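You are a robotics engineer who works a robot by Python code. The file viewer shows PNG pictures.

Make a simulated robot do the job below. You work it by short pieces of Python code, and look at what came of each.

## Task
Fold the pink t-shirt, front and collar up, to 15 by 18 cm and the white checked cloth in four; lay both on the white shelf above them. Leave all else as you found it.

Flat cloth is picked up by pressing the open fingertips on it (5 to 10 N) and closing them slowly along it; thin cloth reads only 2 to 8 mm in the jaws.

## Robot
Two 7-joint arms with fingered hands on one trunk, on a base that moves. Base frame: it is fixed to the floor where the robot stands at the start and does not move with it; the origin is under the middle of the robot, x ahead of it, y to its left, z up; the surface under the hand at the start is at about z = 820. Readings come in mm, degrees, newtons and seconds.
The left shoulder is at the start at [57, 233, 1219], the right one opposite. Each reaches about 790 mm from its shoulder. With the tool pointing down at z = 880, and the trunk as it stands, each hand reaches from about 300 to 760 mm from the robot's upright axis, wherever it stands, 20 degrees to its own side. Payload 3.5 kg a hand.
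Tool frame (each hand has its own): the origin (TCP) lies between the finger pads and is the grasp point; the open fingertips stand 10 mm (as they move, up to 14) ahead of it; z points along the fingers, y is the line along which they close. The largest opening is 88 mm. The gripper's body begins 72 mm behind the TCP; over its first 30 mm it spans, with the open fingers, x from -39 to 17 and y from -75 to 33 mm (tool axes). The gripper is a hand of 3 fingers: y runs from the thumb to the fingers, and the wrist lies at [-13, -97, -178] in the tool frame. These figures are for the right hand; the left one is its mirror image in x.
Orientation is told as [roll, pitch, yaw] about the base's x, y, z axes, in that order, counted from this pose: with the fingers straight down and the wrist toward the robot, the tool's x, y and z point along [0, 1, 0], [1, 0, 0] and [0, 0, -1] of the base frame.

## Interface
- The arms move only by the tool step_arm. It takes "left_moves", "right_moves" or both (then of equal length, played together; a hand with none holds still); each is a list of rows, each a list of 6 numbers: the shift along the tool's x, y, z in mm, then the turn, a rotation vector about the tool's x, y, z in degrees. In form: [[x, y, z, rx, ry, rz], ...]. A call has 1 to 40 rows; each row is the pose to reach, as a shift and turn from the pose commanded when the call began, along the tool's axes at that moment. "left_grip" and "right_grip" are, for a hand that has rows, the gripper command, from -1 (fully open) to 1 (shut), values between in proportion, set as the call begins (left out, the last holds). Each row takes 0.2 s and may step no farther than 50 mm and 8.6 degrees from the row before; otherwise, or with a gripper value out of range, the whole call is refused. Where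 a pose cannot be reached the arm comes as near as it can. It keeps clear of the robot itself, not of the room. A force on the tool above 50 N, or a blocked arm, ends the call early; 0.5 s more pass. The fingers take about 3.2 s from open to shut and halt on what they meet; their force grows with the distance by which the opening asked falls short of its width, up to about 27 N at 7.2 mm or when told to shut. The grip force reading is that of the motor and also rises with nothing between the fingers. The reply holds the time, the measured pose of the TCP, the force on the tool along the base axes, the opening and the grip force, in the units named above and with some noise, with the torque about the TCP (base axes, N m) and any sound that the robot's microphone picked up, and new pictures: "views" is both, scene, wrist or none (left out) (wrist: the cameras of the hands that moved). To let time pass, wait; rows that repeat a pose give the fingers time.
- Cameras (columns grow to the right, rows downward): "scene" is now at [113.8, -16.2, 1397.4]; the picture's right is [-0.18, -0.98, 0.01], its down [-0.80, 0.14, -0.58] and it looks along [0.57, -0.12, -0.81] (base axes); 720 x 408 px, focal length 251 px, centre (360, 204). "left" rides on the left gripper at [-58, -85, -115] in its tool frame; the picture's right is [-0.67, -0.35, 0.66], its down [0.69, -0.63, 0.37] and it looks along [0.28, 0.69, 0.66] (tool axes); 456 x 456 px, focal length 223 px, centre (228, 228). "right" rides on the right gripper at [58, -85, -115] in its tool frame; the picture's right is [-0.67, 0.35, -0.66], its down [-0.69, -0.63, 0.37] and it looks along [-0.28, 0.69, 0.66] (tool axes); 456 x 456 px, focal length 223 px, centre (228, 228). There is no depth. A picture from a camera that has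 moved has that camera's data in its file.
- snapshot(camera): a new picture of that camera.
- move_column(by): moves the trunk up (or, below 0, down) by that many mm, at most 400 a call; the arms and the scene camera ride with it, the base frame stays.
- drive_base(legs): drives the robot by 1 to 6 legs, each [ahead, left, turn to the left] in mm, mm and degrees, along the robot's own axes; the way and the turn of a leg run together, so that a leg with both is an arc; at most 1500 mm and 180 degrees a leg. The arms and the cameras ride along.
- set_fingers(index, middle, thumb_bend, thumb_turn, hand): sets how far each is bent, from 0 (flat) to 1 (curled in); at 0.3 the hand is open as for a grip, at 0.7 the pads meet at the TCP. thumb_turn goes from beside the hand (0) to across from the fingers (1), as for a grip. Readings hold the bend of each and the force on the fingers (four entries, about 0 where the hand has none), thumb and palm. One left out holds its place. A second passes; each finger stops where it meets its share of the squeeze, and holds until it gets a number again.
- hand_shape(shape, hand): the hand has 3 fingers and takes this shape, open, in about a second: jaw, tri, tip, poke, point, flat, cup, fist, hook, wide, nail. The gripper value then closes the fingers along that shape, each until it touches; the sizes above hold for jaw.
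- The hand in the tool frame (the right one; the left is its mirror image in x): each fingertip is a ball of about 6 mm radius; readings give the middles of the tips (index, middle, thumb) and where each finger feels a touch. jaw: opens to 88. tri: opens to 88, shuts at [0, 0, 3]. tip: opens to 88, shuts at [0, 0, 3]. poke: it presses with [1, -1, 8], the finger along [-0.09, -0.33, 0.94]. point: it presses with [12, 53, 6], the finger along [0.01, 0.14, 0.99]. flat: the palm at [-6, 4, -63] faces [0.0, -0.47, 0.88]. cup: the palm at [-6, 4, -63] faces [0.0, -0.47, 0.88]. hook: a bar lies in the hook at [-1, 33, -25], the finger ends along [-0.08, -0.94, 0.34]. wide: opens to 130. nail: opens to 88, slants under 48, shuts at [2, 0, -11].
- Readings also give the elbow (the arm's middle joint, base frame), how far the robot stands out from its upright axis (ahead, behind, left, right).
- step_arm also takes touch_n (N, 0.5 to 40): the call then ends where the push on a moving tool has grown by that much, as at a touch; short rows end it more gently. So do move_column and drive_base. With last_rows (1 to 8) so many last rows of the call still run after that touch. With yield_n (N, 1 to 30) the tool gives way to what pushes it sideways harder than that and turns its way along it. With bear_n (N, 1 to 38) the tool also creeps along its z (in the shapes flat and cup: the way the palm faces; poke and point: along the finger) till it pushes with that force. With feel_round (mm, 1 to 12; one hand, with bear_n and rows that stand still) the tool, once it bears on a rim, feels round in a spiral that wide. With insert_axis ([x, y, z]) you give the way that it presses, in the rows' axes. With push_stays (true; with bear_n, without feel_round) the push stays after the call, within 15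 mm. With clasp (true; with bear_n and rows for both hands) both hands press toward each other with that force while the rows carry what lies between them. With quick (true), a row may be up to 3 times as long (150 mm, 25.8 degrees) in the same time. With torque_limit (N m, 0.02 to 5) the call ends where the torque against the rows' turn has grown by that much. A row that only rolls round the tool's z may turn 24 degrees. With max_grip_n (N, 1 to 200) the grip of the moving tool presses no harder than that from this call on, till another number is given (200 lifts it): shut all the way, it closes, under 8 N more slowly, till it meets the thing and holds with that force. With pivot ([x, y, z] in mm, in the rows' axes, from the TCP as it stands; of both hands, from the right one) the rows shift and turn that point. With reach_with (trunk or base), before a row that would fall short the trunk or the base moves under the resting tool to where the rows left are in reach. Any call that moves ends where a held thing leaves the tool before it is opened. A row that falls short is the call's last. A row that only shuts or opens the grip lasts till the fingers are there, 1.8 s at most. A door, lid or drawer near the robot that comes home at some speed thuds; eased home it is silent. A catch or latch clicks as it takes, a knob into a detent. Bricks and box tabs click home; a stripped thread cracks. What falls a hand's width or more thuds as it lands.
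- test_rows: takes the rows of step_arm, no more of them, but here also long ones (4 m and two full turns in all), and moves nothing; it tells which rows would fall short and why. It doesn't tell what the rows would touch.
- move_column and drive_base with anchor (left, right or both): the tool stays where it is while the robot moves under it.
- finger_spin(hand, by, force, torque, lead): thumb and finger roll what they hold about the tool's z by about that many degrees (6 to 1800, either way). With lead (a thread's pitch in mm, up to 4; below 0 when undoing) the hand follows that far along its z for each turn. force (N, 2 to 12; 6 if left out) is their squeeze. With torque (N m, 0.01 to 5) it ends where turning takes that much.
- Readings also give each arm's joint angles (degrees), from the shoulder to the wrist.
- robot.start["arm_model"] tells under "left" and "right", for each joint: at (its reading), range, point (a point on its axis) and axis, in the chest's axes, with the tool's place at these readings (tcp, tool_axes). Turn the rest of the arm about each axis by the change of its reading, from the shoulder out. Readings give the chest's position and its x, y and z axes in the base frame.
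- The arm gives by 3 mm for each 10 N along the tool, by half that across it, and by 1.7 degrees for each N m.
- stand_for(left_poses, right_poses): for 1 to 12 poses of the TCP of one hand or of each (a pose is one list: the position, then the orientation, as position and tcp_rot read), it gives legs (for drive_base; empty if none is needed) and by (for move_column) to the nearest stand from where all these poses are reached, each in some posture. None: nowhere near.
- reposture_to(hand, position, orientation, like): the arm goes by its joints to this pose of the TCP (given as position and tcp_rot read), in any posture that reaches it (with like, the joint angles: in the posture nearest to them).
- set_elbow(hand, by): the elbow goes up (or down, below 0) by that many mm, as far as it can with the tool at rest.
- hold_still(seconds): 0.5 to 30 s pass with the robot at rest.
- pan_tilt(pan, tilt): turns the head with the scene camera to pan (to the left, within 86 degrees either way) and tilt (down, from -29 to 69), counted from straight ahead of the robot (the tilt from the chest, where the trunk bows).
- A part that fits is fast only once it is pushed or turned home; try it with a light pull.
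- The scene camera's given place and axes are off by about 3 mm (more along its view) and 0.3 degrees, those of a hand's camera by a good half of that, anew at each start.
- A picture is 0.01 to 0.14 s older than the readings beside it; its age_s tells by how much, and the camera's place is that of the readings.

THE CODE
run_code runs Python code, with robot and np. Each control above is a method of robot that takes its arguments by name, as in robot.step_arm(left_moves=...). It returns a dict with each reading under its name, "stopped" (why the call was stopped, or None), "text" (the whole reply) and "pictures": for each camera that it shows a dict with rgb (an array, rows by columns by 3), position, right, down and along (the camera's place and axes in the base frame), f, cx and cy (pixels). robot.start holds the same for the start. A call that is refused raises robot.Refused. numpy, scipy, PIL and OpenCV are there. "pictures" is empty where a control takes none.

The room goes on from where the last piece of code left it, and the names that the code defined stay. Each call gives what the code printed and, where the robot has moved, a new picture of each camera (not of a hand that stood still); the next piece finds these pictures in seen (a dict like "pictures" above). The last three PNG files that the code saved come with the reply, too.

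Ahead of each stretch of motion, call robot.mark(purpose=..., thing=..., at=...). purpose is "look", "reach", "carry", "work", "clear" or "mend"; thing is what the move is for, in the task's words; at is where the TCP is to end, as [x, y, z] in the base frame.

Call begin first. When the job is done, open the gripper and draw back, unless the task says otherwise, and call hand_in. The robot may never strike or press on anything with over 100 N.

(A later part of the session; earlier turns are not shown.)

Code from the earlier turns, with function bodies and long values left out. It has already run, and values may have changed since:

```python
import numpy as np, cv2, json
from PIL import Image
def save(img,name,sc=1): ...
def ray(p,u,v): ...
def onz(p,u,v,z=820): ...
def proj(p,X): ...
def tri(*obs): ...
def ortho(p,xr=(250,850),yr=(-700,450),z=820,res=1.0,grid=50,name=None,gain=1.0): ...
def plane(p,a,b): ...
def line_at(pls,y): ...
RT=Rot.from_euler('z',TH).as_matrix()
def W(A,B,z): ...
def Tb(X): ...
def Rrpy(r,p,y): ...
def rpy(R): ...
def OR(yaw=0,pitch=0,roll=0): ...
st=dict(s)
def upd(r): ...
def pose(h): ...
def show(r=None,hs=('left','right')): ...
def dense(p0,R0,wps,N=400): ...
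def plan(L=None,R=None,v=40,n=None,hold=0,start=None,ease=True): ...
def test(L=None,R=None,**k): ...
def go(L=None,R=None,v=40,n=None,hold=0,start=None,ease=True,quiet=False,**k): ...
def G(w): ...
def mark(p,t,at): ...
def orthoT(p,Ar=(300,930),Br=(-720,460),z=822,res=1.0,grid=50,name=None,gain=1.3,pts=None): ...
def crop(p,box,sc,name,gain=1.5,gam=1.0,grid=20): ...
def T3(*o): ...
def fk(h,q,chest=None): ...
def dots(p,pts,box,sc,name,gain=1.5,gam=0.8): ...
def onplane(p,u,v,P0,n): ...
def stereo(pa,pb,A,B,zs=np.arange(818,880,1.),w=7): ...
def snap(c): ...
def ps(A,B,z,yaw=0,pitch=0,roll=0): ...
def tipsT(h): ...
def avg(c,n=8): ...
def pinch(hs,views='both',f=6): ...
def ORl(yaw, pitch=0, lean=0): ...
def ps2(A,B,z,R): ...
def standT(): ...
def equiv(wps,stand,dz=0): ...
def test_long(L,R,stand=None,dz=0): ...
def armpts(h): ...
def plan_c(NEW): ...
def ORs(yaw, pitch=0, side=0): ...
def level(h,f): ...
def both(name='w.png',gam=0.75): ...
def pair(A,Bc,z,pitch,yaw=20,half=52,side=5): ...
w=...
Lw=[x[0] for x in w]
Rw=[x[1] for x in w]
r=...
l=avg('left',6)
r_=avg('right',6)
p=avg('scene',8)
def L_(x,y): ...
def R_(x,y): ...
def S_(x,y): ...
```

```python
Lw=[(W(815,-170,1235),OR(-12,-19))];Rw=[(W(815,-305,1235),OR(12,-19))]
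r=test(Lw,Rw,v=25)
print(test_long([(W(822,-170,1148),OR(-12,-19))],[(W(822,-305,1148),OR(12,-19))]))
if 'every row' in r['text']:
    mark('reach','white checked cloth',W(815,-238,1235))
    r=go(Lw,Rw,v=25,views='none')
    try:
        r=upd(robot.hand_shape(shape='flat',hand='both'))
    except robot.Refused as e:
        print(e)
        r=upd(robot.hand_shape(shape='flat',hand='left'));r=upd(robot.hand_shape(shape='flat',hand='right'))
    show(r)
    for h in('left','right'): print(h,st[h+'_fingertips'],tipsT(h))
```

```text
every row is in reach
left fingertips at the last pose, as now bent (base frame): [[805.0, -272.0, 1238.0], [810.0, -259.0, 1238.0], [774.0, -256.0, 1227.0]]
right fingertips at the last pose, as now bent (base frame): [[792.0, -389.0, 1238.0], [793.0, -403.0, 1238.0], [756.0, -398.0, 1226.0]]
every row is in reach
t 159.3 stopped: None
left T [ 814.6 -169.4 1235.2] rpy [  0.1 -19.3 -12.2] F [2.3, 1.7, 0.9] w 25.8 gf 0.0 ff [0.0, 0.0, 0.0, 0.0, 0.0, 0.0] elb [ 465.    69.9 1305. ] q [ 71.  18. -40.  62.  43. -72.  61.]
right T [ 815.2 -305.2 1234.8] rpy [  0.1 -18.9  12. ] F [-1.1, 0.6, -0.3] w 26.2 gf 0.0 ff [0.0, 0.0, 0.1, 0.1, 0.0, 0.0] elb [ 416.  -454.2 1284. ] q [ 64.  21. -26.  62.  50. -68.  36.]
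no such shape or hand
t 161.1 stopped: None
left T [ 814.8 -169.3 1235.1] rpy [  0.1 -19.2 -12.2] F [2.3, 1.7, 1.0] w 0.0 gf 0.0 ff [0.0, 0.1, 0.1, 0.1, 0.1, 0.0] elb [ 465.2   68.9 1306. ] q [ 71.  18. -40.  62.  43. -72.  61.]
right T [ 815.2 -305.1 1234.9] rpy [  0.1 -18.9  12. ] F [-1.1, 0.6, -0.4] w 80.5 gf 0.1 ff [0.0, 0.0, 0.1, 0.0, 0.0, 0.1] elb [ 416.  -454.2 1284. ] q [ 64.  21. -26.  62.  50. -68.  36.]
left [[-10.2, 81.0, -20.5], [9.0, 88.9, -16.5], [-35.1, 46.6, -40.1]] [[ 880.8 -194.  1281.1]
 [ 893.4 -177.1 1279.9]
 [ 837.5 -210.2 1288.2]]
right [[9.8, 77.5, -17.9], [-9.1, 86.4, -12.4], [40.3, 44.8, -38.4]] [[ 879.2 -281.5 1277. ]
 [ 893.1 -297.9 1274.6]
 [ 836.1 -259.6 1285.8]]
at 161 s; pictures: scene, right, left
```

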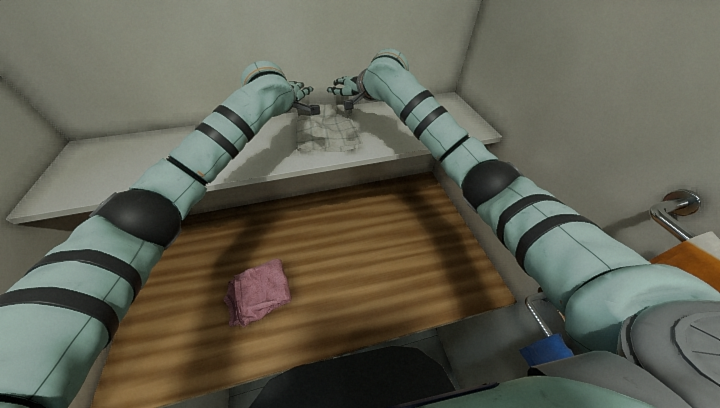

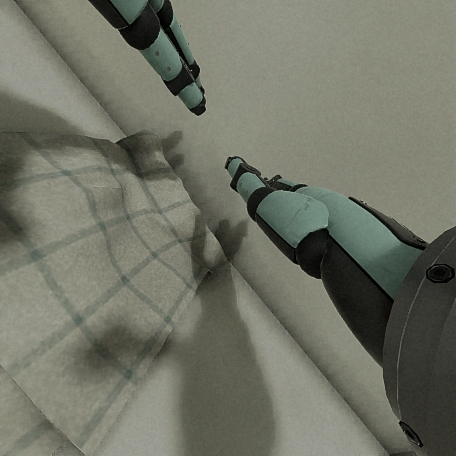

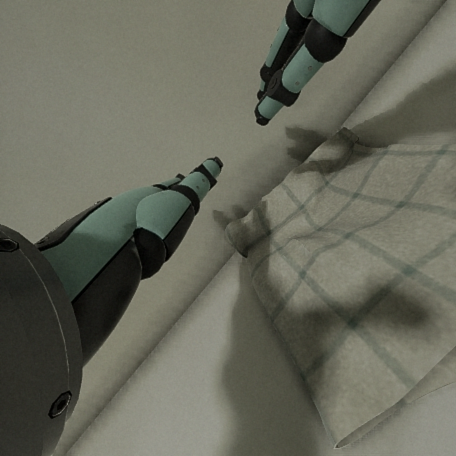

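```python
mark('work','white checked cloth',W(827,-238,1146))
Lw=[(W(820,-173,1185),OR(-12,-20)),(W(827,-174,1156),OR(-12,-20))];Rw=[(W(820,-305,1185),OR(12,-20)),(W(827,-304,1156),OR(12,-20))]
r=go(Lw,Rw,v=25,views='none')
for h in('left','right'): print(h,tipsT(h))
Lw=[(W(828,-174,1138),OR(-12,-20))];Rw=[(W(828,-304,1138),OR(12,-20))]
r=go(Lw,Rw,n=5,ease=False,touch_n=7,views='both')
for h in('left','right'): print(h,tipsT(h))
both();
```

```text
t 163.0 stopped: None
left T [ 827.  -174.5 1155.9] rpy [ -0.  -19.7 -11.7] F [-1.7, 1.0, 0.6] w 0.0 gf 0.0 ff [0.1, 0.0, 0.0, 0.0, 0.1, 0.1] elb [ 456.    51.8 1280. ] q [ 67.  14. -44.  52.  34. -58.  60.]
right T [ 827.1 -303.9 1155.7] rpy [ -0.  -20.1  12. ] F [-0.7, -0.6, -0.2] w 80.5 gf 0.1 ff [0.0, 0.0, 0.1, 0.1, 0.1, 0.1] elb [ 407.5 -442.1 1257. ] q [ 60.  18. -29.  54.  43. -53.  30.]
left [[ 892.9 -198.6 1202.5]
 [ 905.4 -181.5 1201.4]
 [ 850.2 -213.9 1209.4]]
right [[ 892.8 -280.  1202.3]
 [ 904.8 -295.7 1201.6]
 [ 850.6 -263.8 1209.4]]
t 165.3 stopped: None
left T [ 827.5 -174.2 1140.2] rpy [ -0.  -20.7 -12.2] F [-0.3, 0.9, 6.0] w 0.0 gf 0.1 ff [0.0, 0.0, 0.1, 0.0, 0.2, 0.0] elb [ 453.2   50.4 1273. ] q [ 66.  13. -45.  50.  31. -54.  60.]
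right T [ 827.3 -303.1 1139.2] rpy [  0.  -20.5  12. ] F [-0.4, -0.9, 2.6] w 0.0 gf 0.0 ff [0.0, 0.1, 0.0, 0.1, 0.1, 0.0] elb [ 406.1 -438.2 1253. ] q [ 60.  17. -29.  52.  42. -49.  28.]
left [[ 892.1 -198.7 1187.3]
 [ 905.5 -181.9 1187.9]
 [ 849.4 -213.7 1194.2]]
right [[ 892.  -279.5 1187.2]
 [ 905.6 -295.6 1186.6]
 [ 850.5 -263.  1193.2]]
at 165 s; pictures: scene, right, left, w.png
```

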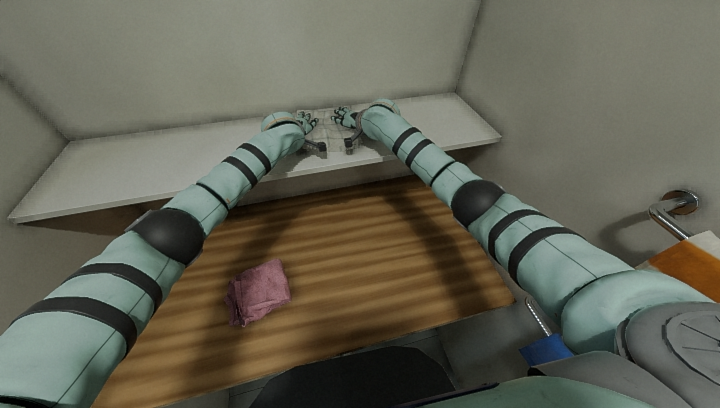

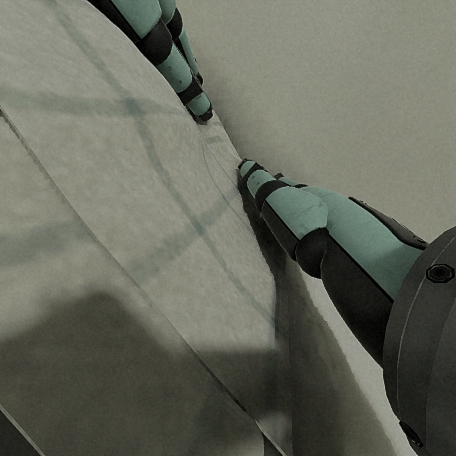

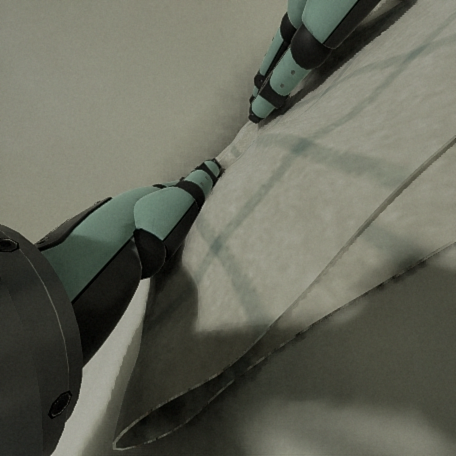

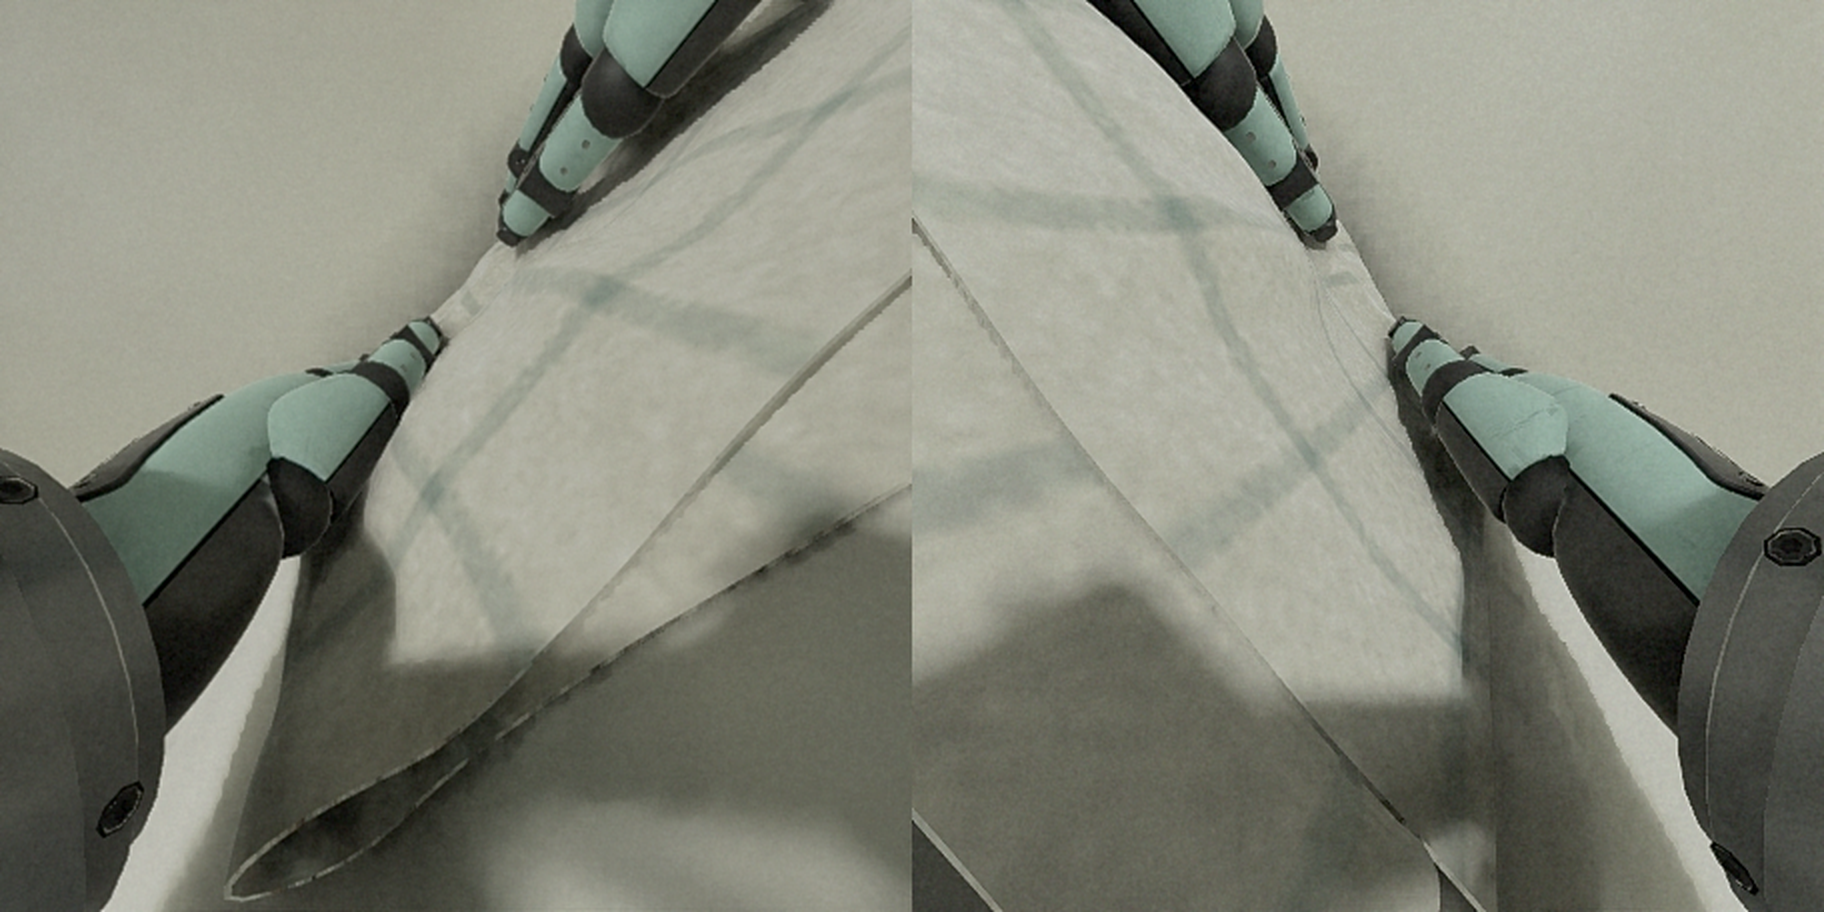

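```python
l=avg('left',10);r_=avg('right',10);p=avg('scene',8)
CL2=(l,r_,p)
print(Tb(l['position']),Tb(r_['position']))
crop(l,(90,230,456,456),4,'l.png',1.9,0.9);crop(r_,(100,200,456,456),4,'r.png',1.7,0.9);
for u,v in[(116,446),(245,362),(455,243),(455,140)]: print(Tb(onz(l,u,v,1183)))
for u,v in[(0,108),(255,420),(263,455),(280,455),(275,290)]: print(Tb(onz(r_,u,v,1183)))
```

```text
[ 697.5 -206.4 1217.2] [ 698.5 -271.8 1216.6]
[ 743.4 -134.7 1183. ]
[ 729.7 -183.9 1183. ]
[ 717.1 -221.2 1183. ]
[ 728.  -238.9 1183. ]
[ 733.3 -232.3 1183. ]
[ 728.5 -308.2 1183. ]
[ 724.6 -311.3 1183. ]
[ 727.3 -316.3 1183. ]
[ 778.2 -311.7 1183. ]
at 167 s; pictures: l.png, r.png
```

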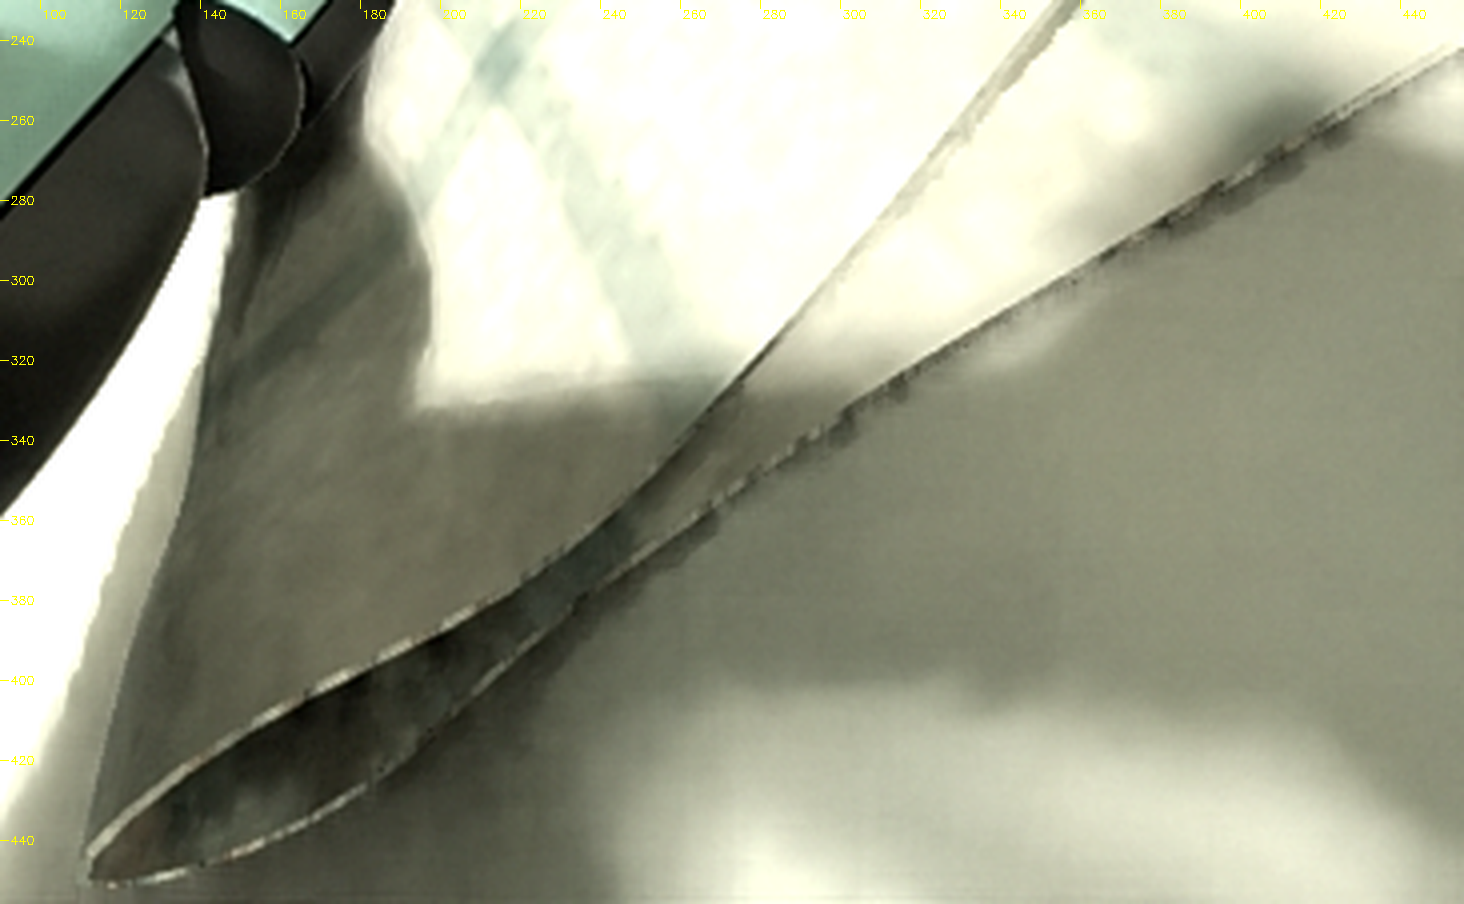

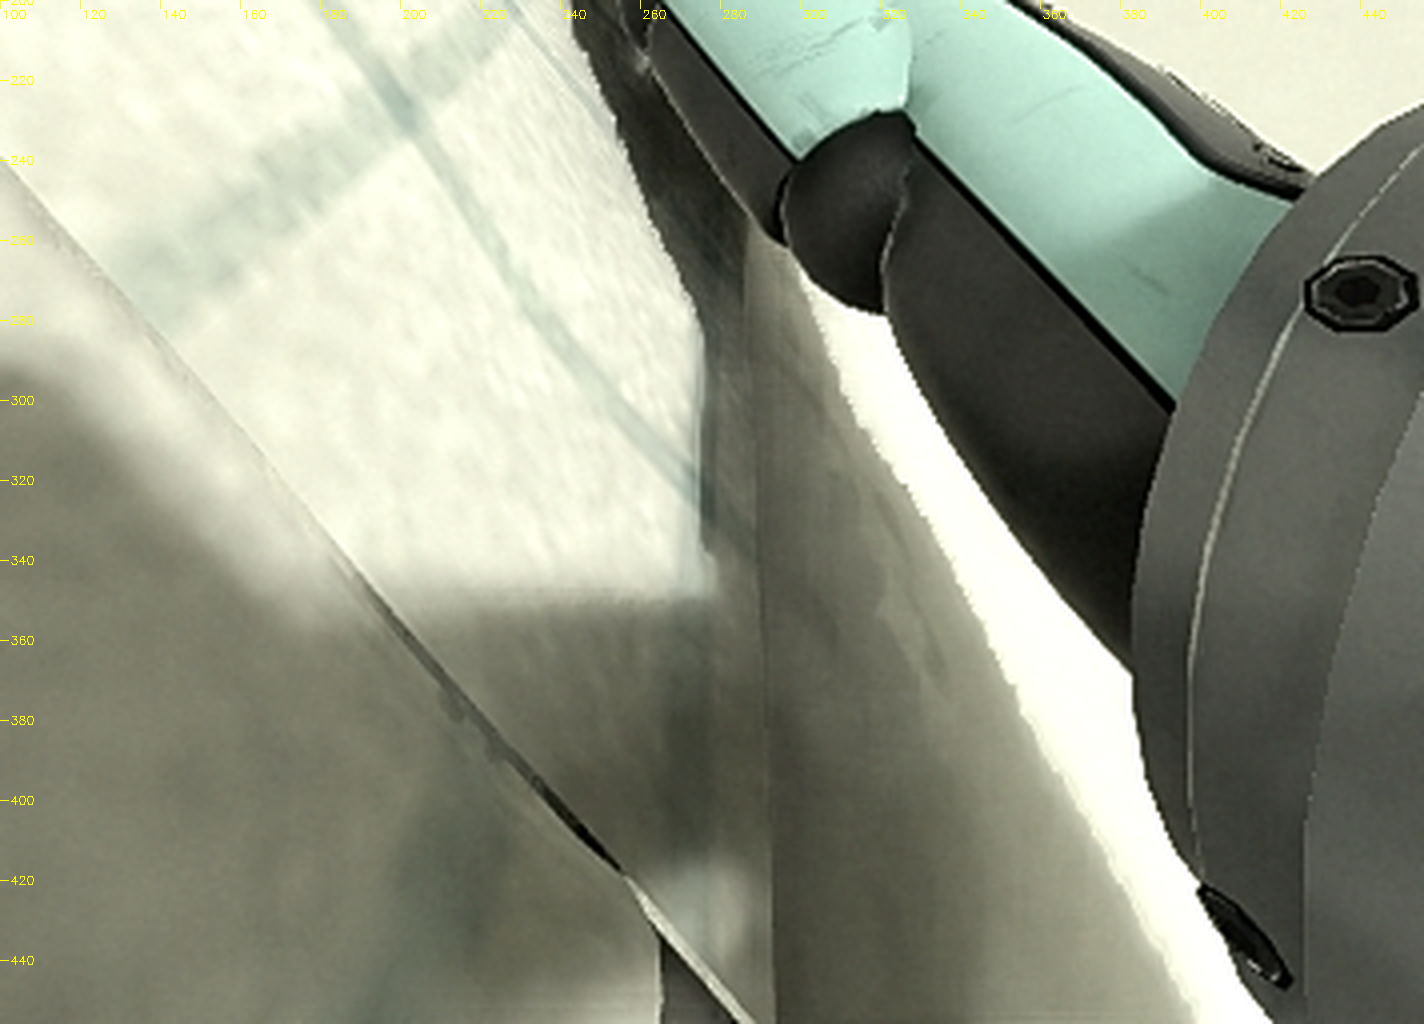

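```python
Lw=[(W(822,-173,1180),OR(-12,-20)),(W(730,-150,1200),OR(-12,-20)),(W(600,-105,1190),OR(-12,-17)),(W(548,-75,1150),OR(-12,-12)),(W(540,-60,1100),OR(-12,-10))]
Rw=[(W(822,-304,1180),OR(12,-20)),(W(730,-285,1200),OR(12,-20)),(W(600,-240,1190),OR(14,-17)),(W(548,-212,1150),OR(16,-12)),(W(540,-200,1100),OR(16,-10))]
r=test(Lw,Rw,v=42)
if 'every row' in r['text']:
    mark('clear','white checked cloth',W(540,-130,1100))
    r=go(Lw,Rw,v=42,views='none')
    r=upd(robot.hand_shape(shape='jaw',hand='left'));r=upd(robot.hand_shape(shape='jaw',hand='right'))
    show(r)
    l,r_=both()
    p=avg('scene',8);crop(p,(280,85,380,170),10,'c.png',1.3,1.5,10);
```

```text
every row is in reach
left fingertips at the last pose, as now bent (base frame): [[600.0, -155.0, 1136.0], [613.0, -140.0, 1133.0], [556.0, -166.0, 1148.0]]
right fingertips at the last pose, as now bent (base frame): [[586.0, -239.0, 1135.0], [599.0, -256.0, 1132.0], [548.0, -221.0, 1148.0]]
t 169.8 stopped: None
left T [ 539.8  -59.1 1101.1] rpy [ -0.1  -9.4 -12.1] F [-0.1, 1.1, 0.6] w 80.5 gf 0.1 ff [0.0, 0.0, 0.0, 0.0, 0.1, 0.0] elb [ 318.   227.1 1158. ] q [  25.   37.  -40.  131.   45. -107.   86.]
right T [ 539.8 -199.8 1100.4] rpy [-0.4 -9.6 15.9] F [-0.9, 0.1, -1.4] w 0.0 gf 0.0 ff [0.0, 0.0, 0.1, 0.0, 0.0, 0.1] elb [ 288. -462. 1127.] q [  29.   17.  -42.  119.   40. -106.   71.]
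t 171.6 stopped: None
left T [ 539.9  -59.8 1101.1] rpy [ -0.1  -9.4 -12.1] F [0.6, 1.3, 1.5] w 83.0 gf 0.1 ff [0.0, 0.0, 0.0, 0.0, 0.0, 0.0] elb [ 319.   227.2 1157. ] q [  25.   37.  -40.  131.   45. -107.   86.]
right T [ 539.8 -200.1 1100.9] rpy [-0.4 -9.6 15.9] F [-0.9, 0.1, -1.5] w 83.0 gf 0.0 ff [0.1, 0.1, 0.0, 0.0, 0.0, 0.0] elb [ 288. -462. 1127.] q [  29.   17.  -42.  119.   40. -106.   71.]
at 172 s; pictures: scene, right, left, w.png, c.png
```

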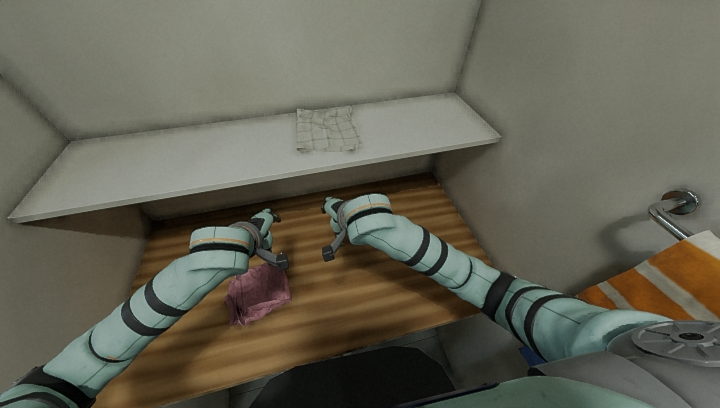

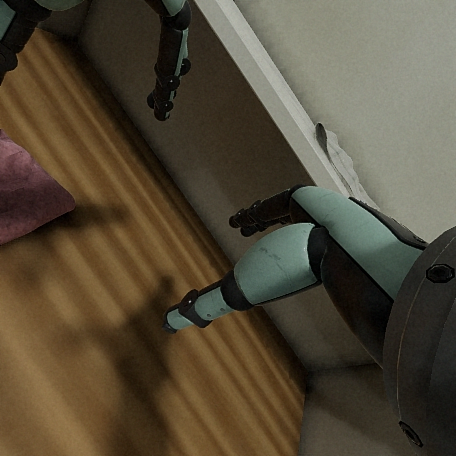

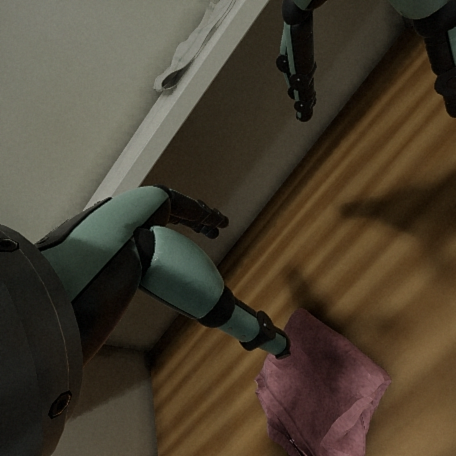

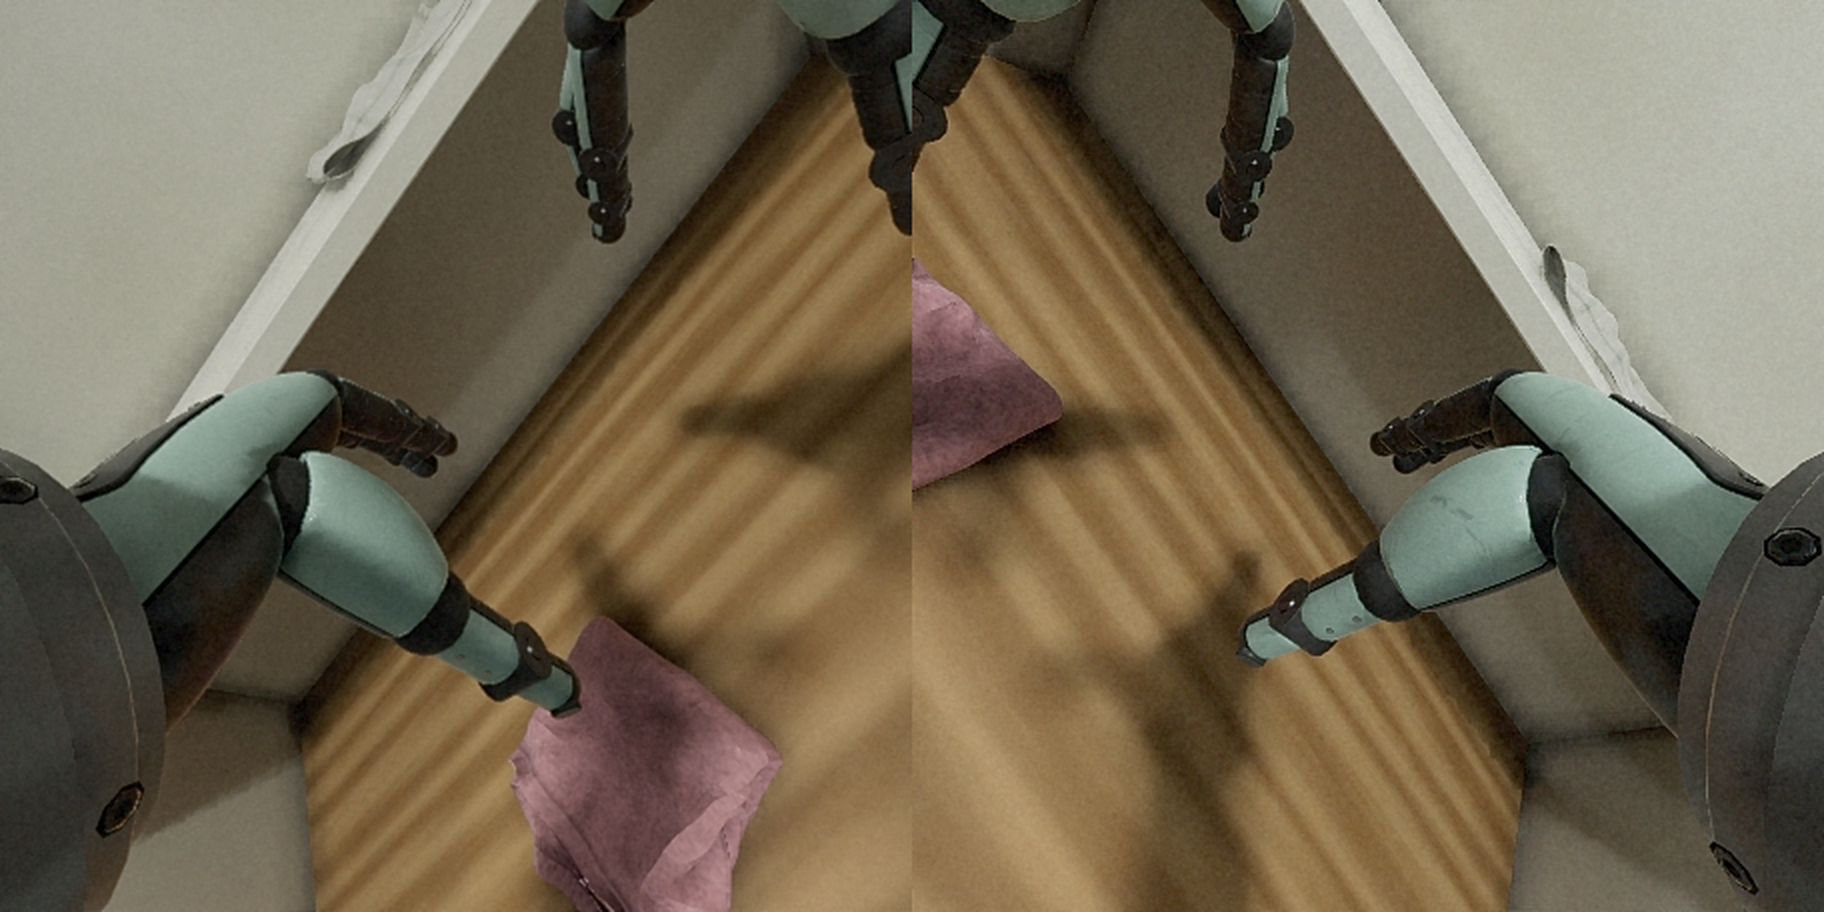

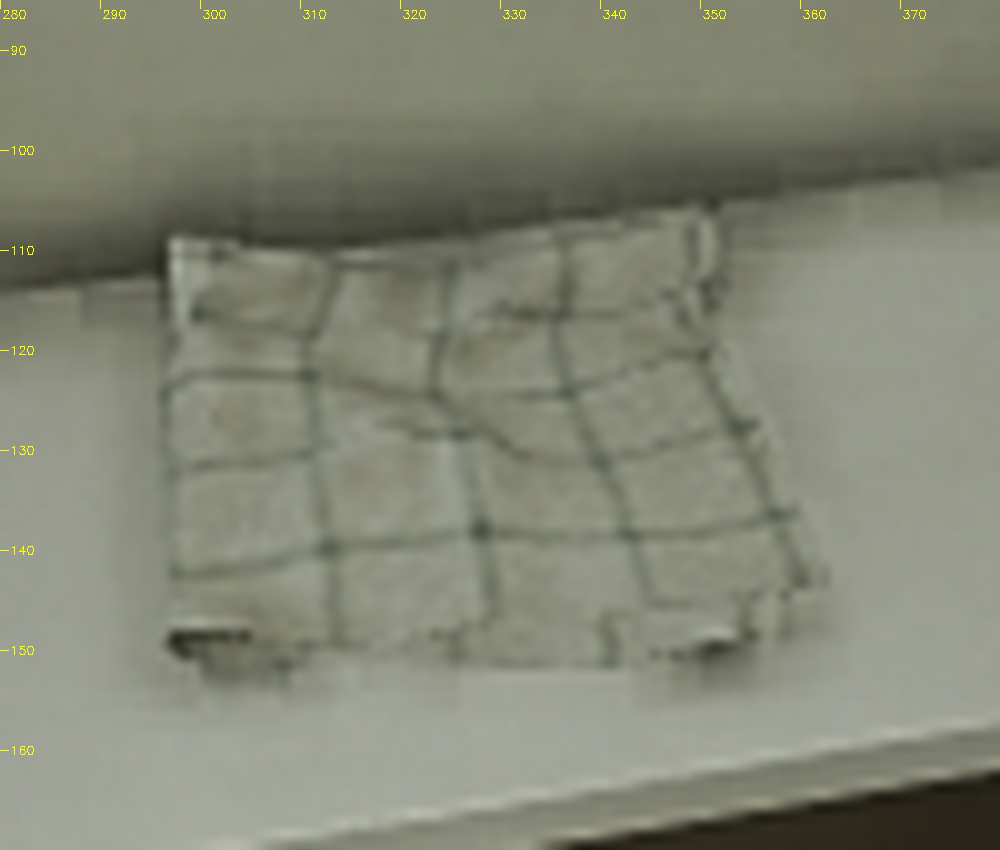

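```python
l=avg('left',16);r_=avg('right',16)
def front(pic,A,Br,zr,res=0.2,gain=1.3,gam=1.3):
    Bs=np.arange(Br[1],Br[0],-res);zs=np.arange(zr[1],zr[0],-res)
    BB,ZZ=np.meshgrid(Bs,zs);X=np.stack([np.full_like(BB,A),BB,ZZ],-1)@RT.T
    d=X-np.array(pic['position']);zz=d@np.array(pic['along'])
    u=pic['cx']+pic['f']*(d@np.array(pic['right']))/zz;v=pic['cy']+pic['f']*(d@np.array(pic['down']))/zz
    im=cv2.remap(pic['rgb'],(u-0.5).astype(np.float32),(v-0.5).astype(np.float32),cv2.INTER_CUBIC)
    im=(np.clip((im/255.)**gam*gain,0,1)*255).astype(np.uint8)
    for b in range(int(np.ceil(Br[0]/20))*20,int(Br[1]),20):
        c=int((Br[1]-b)/res);cv2.line(im,(c,0),(c,8),(255,255,0),1);cv2.putText(im,str(b),(c+2,18),0,0.4,(255,255,0),1)
    for z in range(int(np.ceil(zr[0]/10))*10,int(zr[1]),10):
        c=int((zr[1]-z)/res);cv2.line(im,(0,c),(8,c),(255,255,0),1);cv2.putText(im,str(z),(10,c+4),0,0.4,(255,255,0),1)
    return im
print(Tb(l['position']),Tb(r_['position']))
Image.fromarray(np.vstack([front(l,740,(-340,-100),(1160,1230),0.17,1.6,1.5),front(r_,740,(-340,-100),(1160,1230),0.17,1.6,1.5)])).save('f.png')
orthoT(p,(650,940),(-380,-90),z=1186,res=0.33,name='o.png',gain=1.25);
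```

```text
[ 426.8  -95.2 1200.9] [ 425.1 -172.2 1199.5]
at 172 s; pictures: f.png, o.png
```

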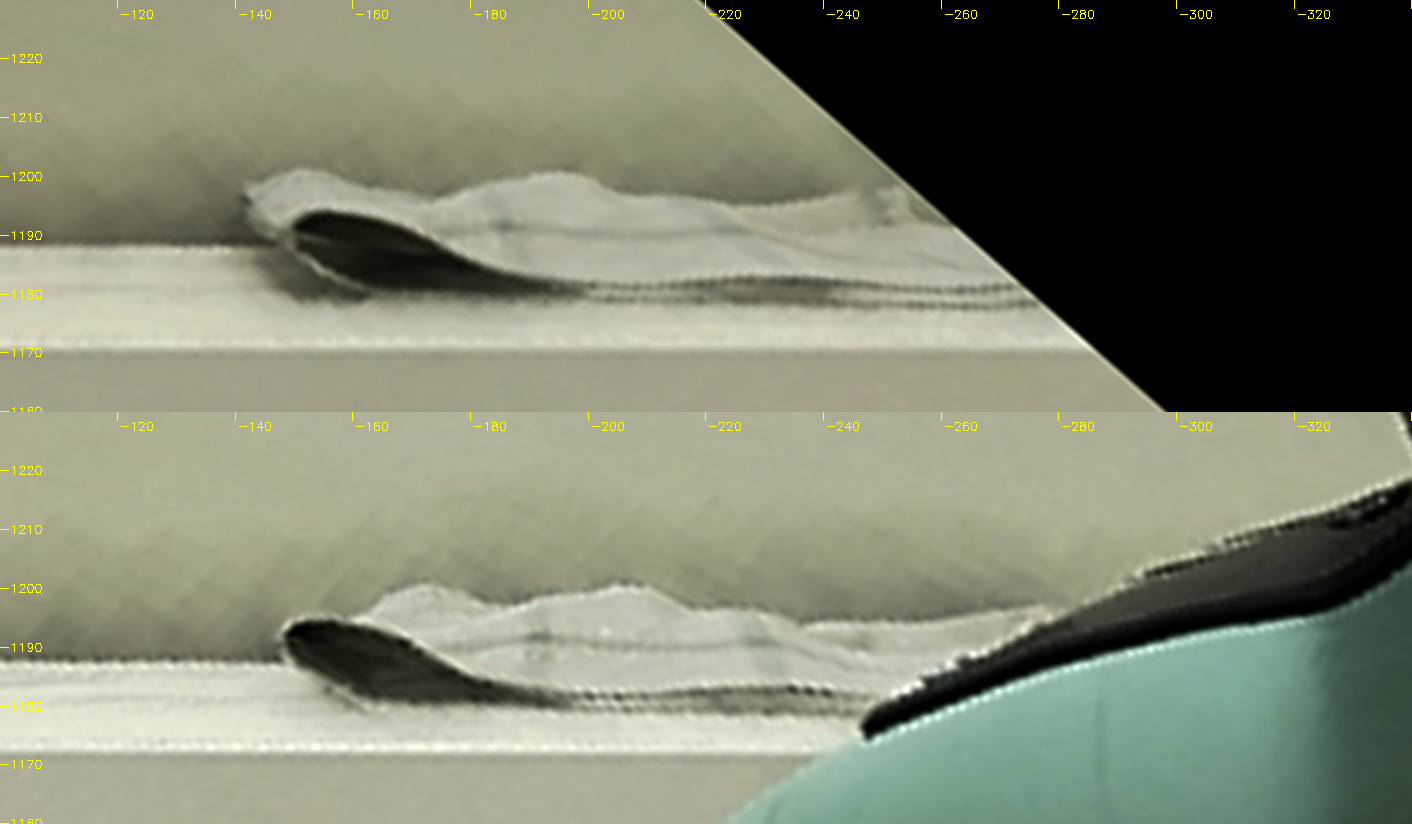

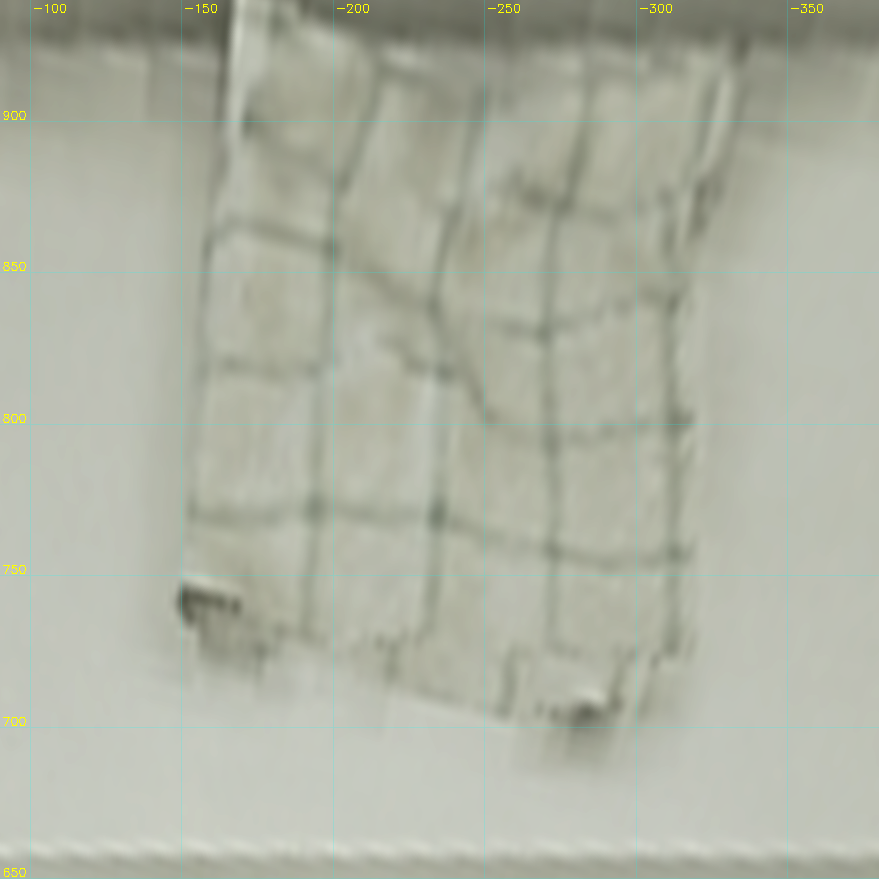

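```python
p=avg('scene',12)
a=orthoT(p,(430,690),(-80,180),z=840,res=0.33,gain=1.7)
b=orthoT(l,(430,690),(-80,180),z=840,res=0.33,gain=2.0)
Image.fromarray(np.hstack([a,b])).save('o.png')
crop(p,(210,245,310,335),10,'c.png',1.9,1.0,10);
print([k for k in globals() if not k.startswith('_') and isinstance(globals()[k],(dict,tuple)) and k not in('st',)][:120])
```

```text
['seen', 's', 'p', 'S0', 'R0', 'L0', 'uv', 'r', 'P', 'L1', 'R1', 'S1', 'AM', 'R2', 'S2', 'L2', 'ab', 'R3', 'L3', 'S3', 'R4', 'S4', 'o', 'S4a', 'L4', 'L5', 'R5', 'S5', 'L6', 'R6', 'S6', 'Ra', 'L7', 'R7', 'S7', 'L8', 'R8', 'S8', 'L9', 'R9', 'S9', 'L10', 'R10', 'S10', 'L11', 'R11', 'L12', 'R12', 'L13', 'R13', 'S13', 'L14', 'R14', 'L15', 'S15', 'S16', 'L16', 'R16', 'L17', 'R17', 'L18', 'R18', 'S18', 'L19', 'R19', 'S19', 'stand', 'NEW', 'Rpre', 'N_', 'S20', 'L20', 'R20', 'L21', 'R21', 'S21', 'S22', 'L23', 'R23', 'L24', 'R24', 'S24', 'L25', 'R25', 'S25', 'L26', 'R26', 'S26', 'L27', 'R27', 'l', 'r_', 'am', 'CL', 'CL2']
at 172 s; pictures: o.png, c.png
```

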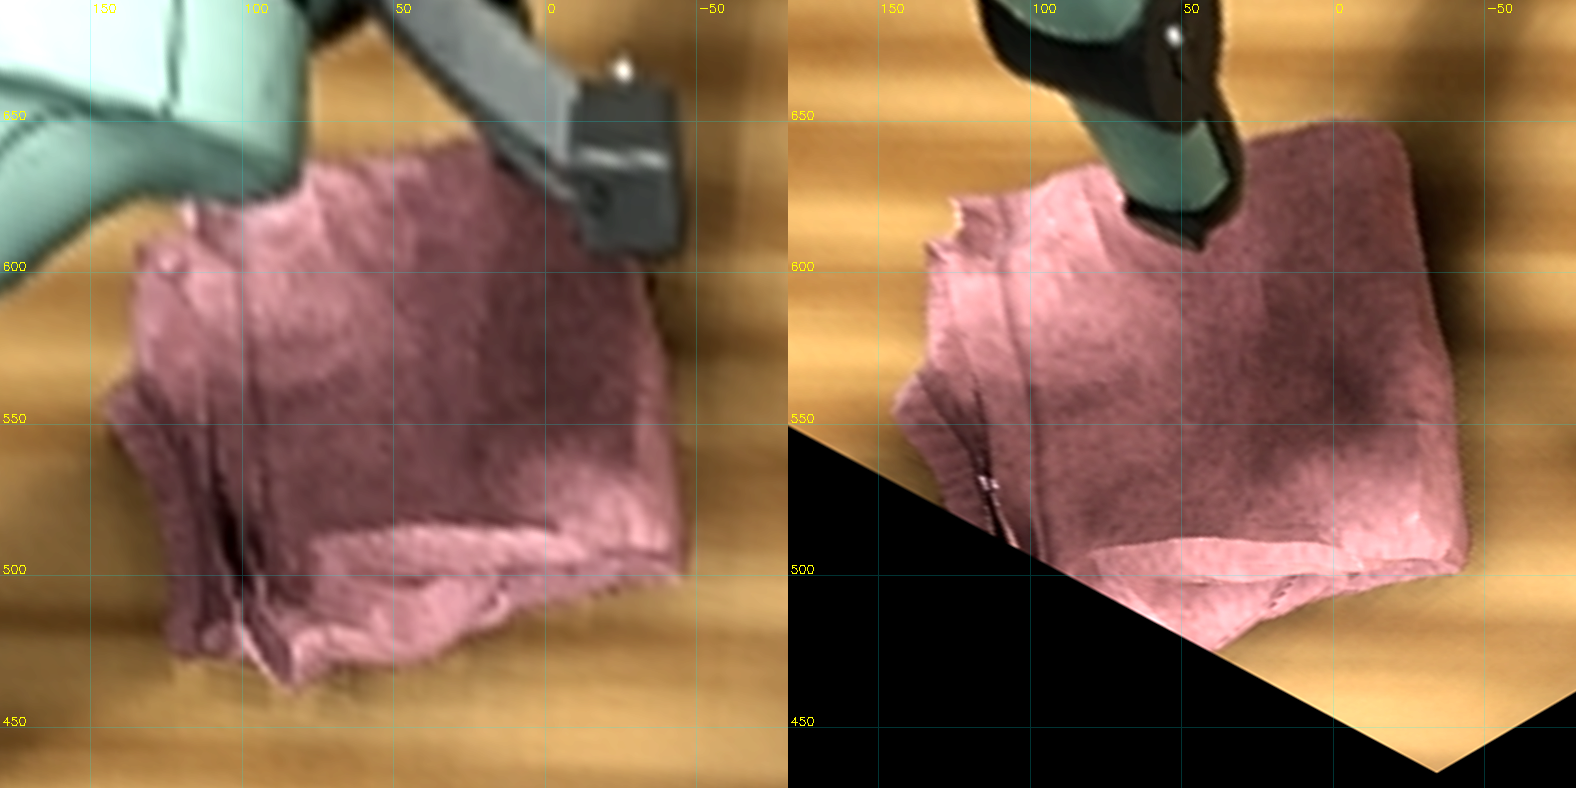

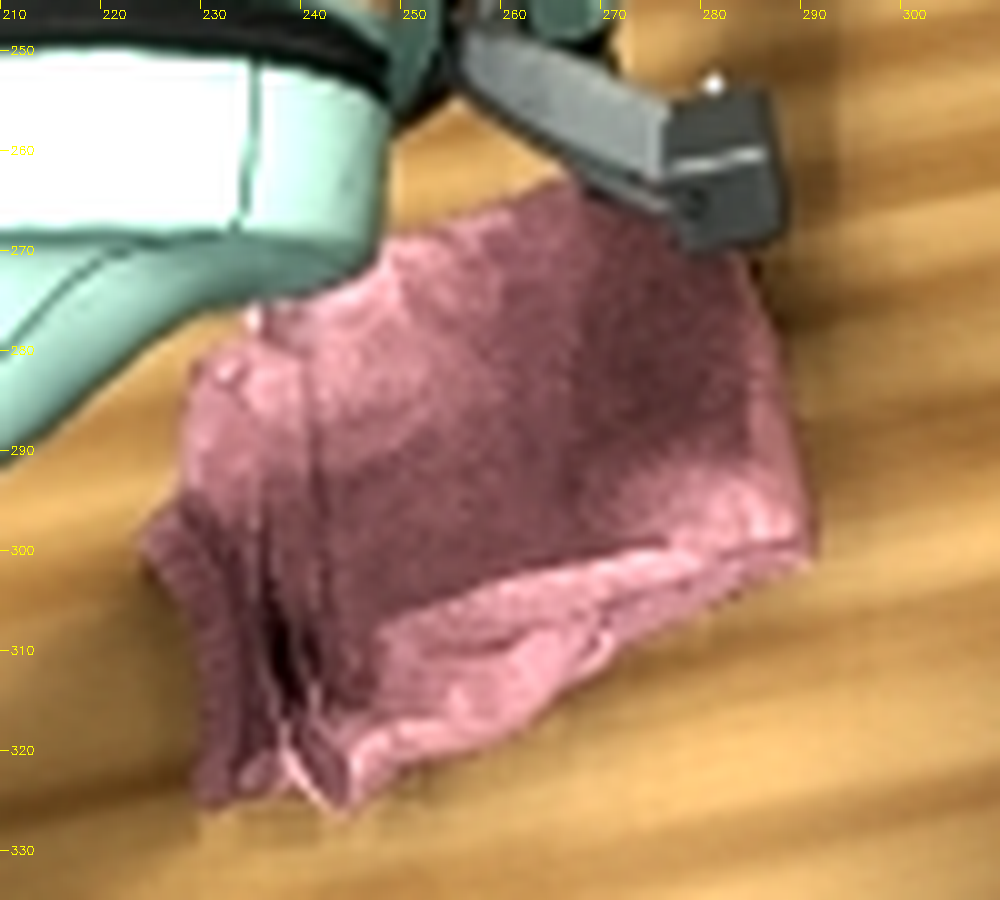

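```python
ims=[]
for k in ['S0','S4','S7','S10','S13','S15','S16','S19']:
    im=orthoT(globals()[k],(330,930),(-330,400),z=828,res=1.6,gain=1.7,grid=100)
    cv2.putText(im,k,(200,360),0,0.8,(0,255,255),2);ims.append(im)
Image.fromarray(np.vstack([np.hstack(ims[:4]),np.hstack(ims[4:])])).save('h.png')
ims=[]
for k in ['L17','L18','L19','L20','R17','R18','R19','R20']:
    im=(np.clip((globals()[k]['rgb']/255.)**0.8*1.3,0,1)*255).astype(np.uint8).copy()
    cv2.putText(im,k,(10,30),0,0.8,(0,255,255),2);ims.append(im)
Image.fromarray(np.vstack([np.hstack(ims[:4]),np.hstack(ims[4:])])).save('h2.png')
```

```text
at 172 s; pictures: h.png, h2.png
```

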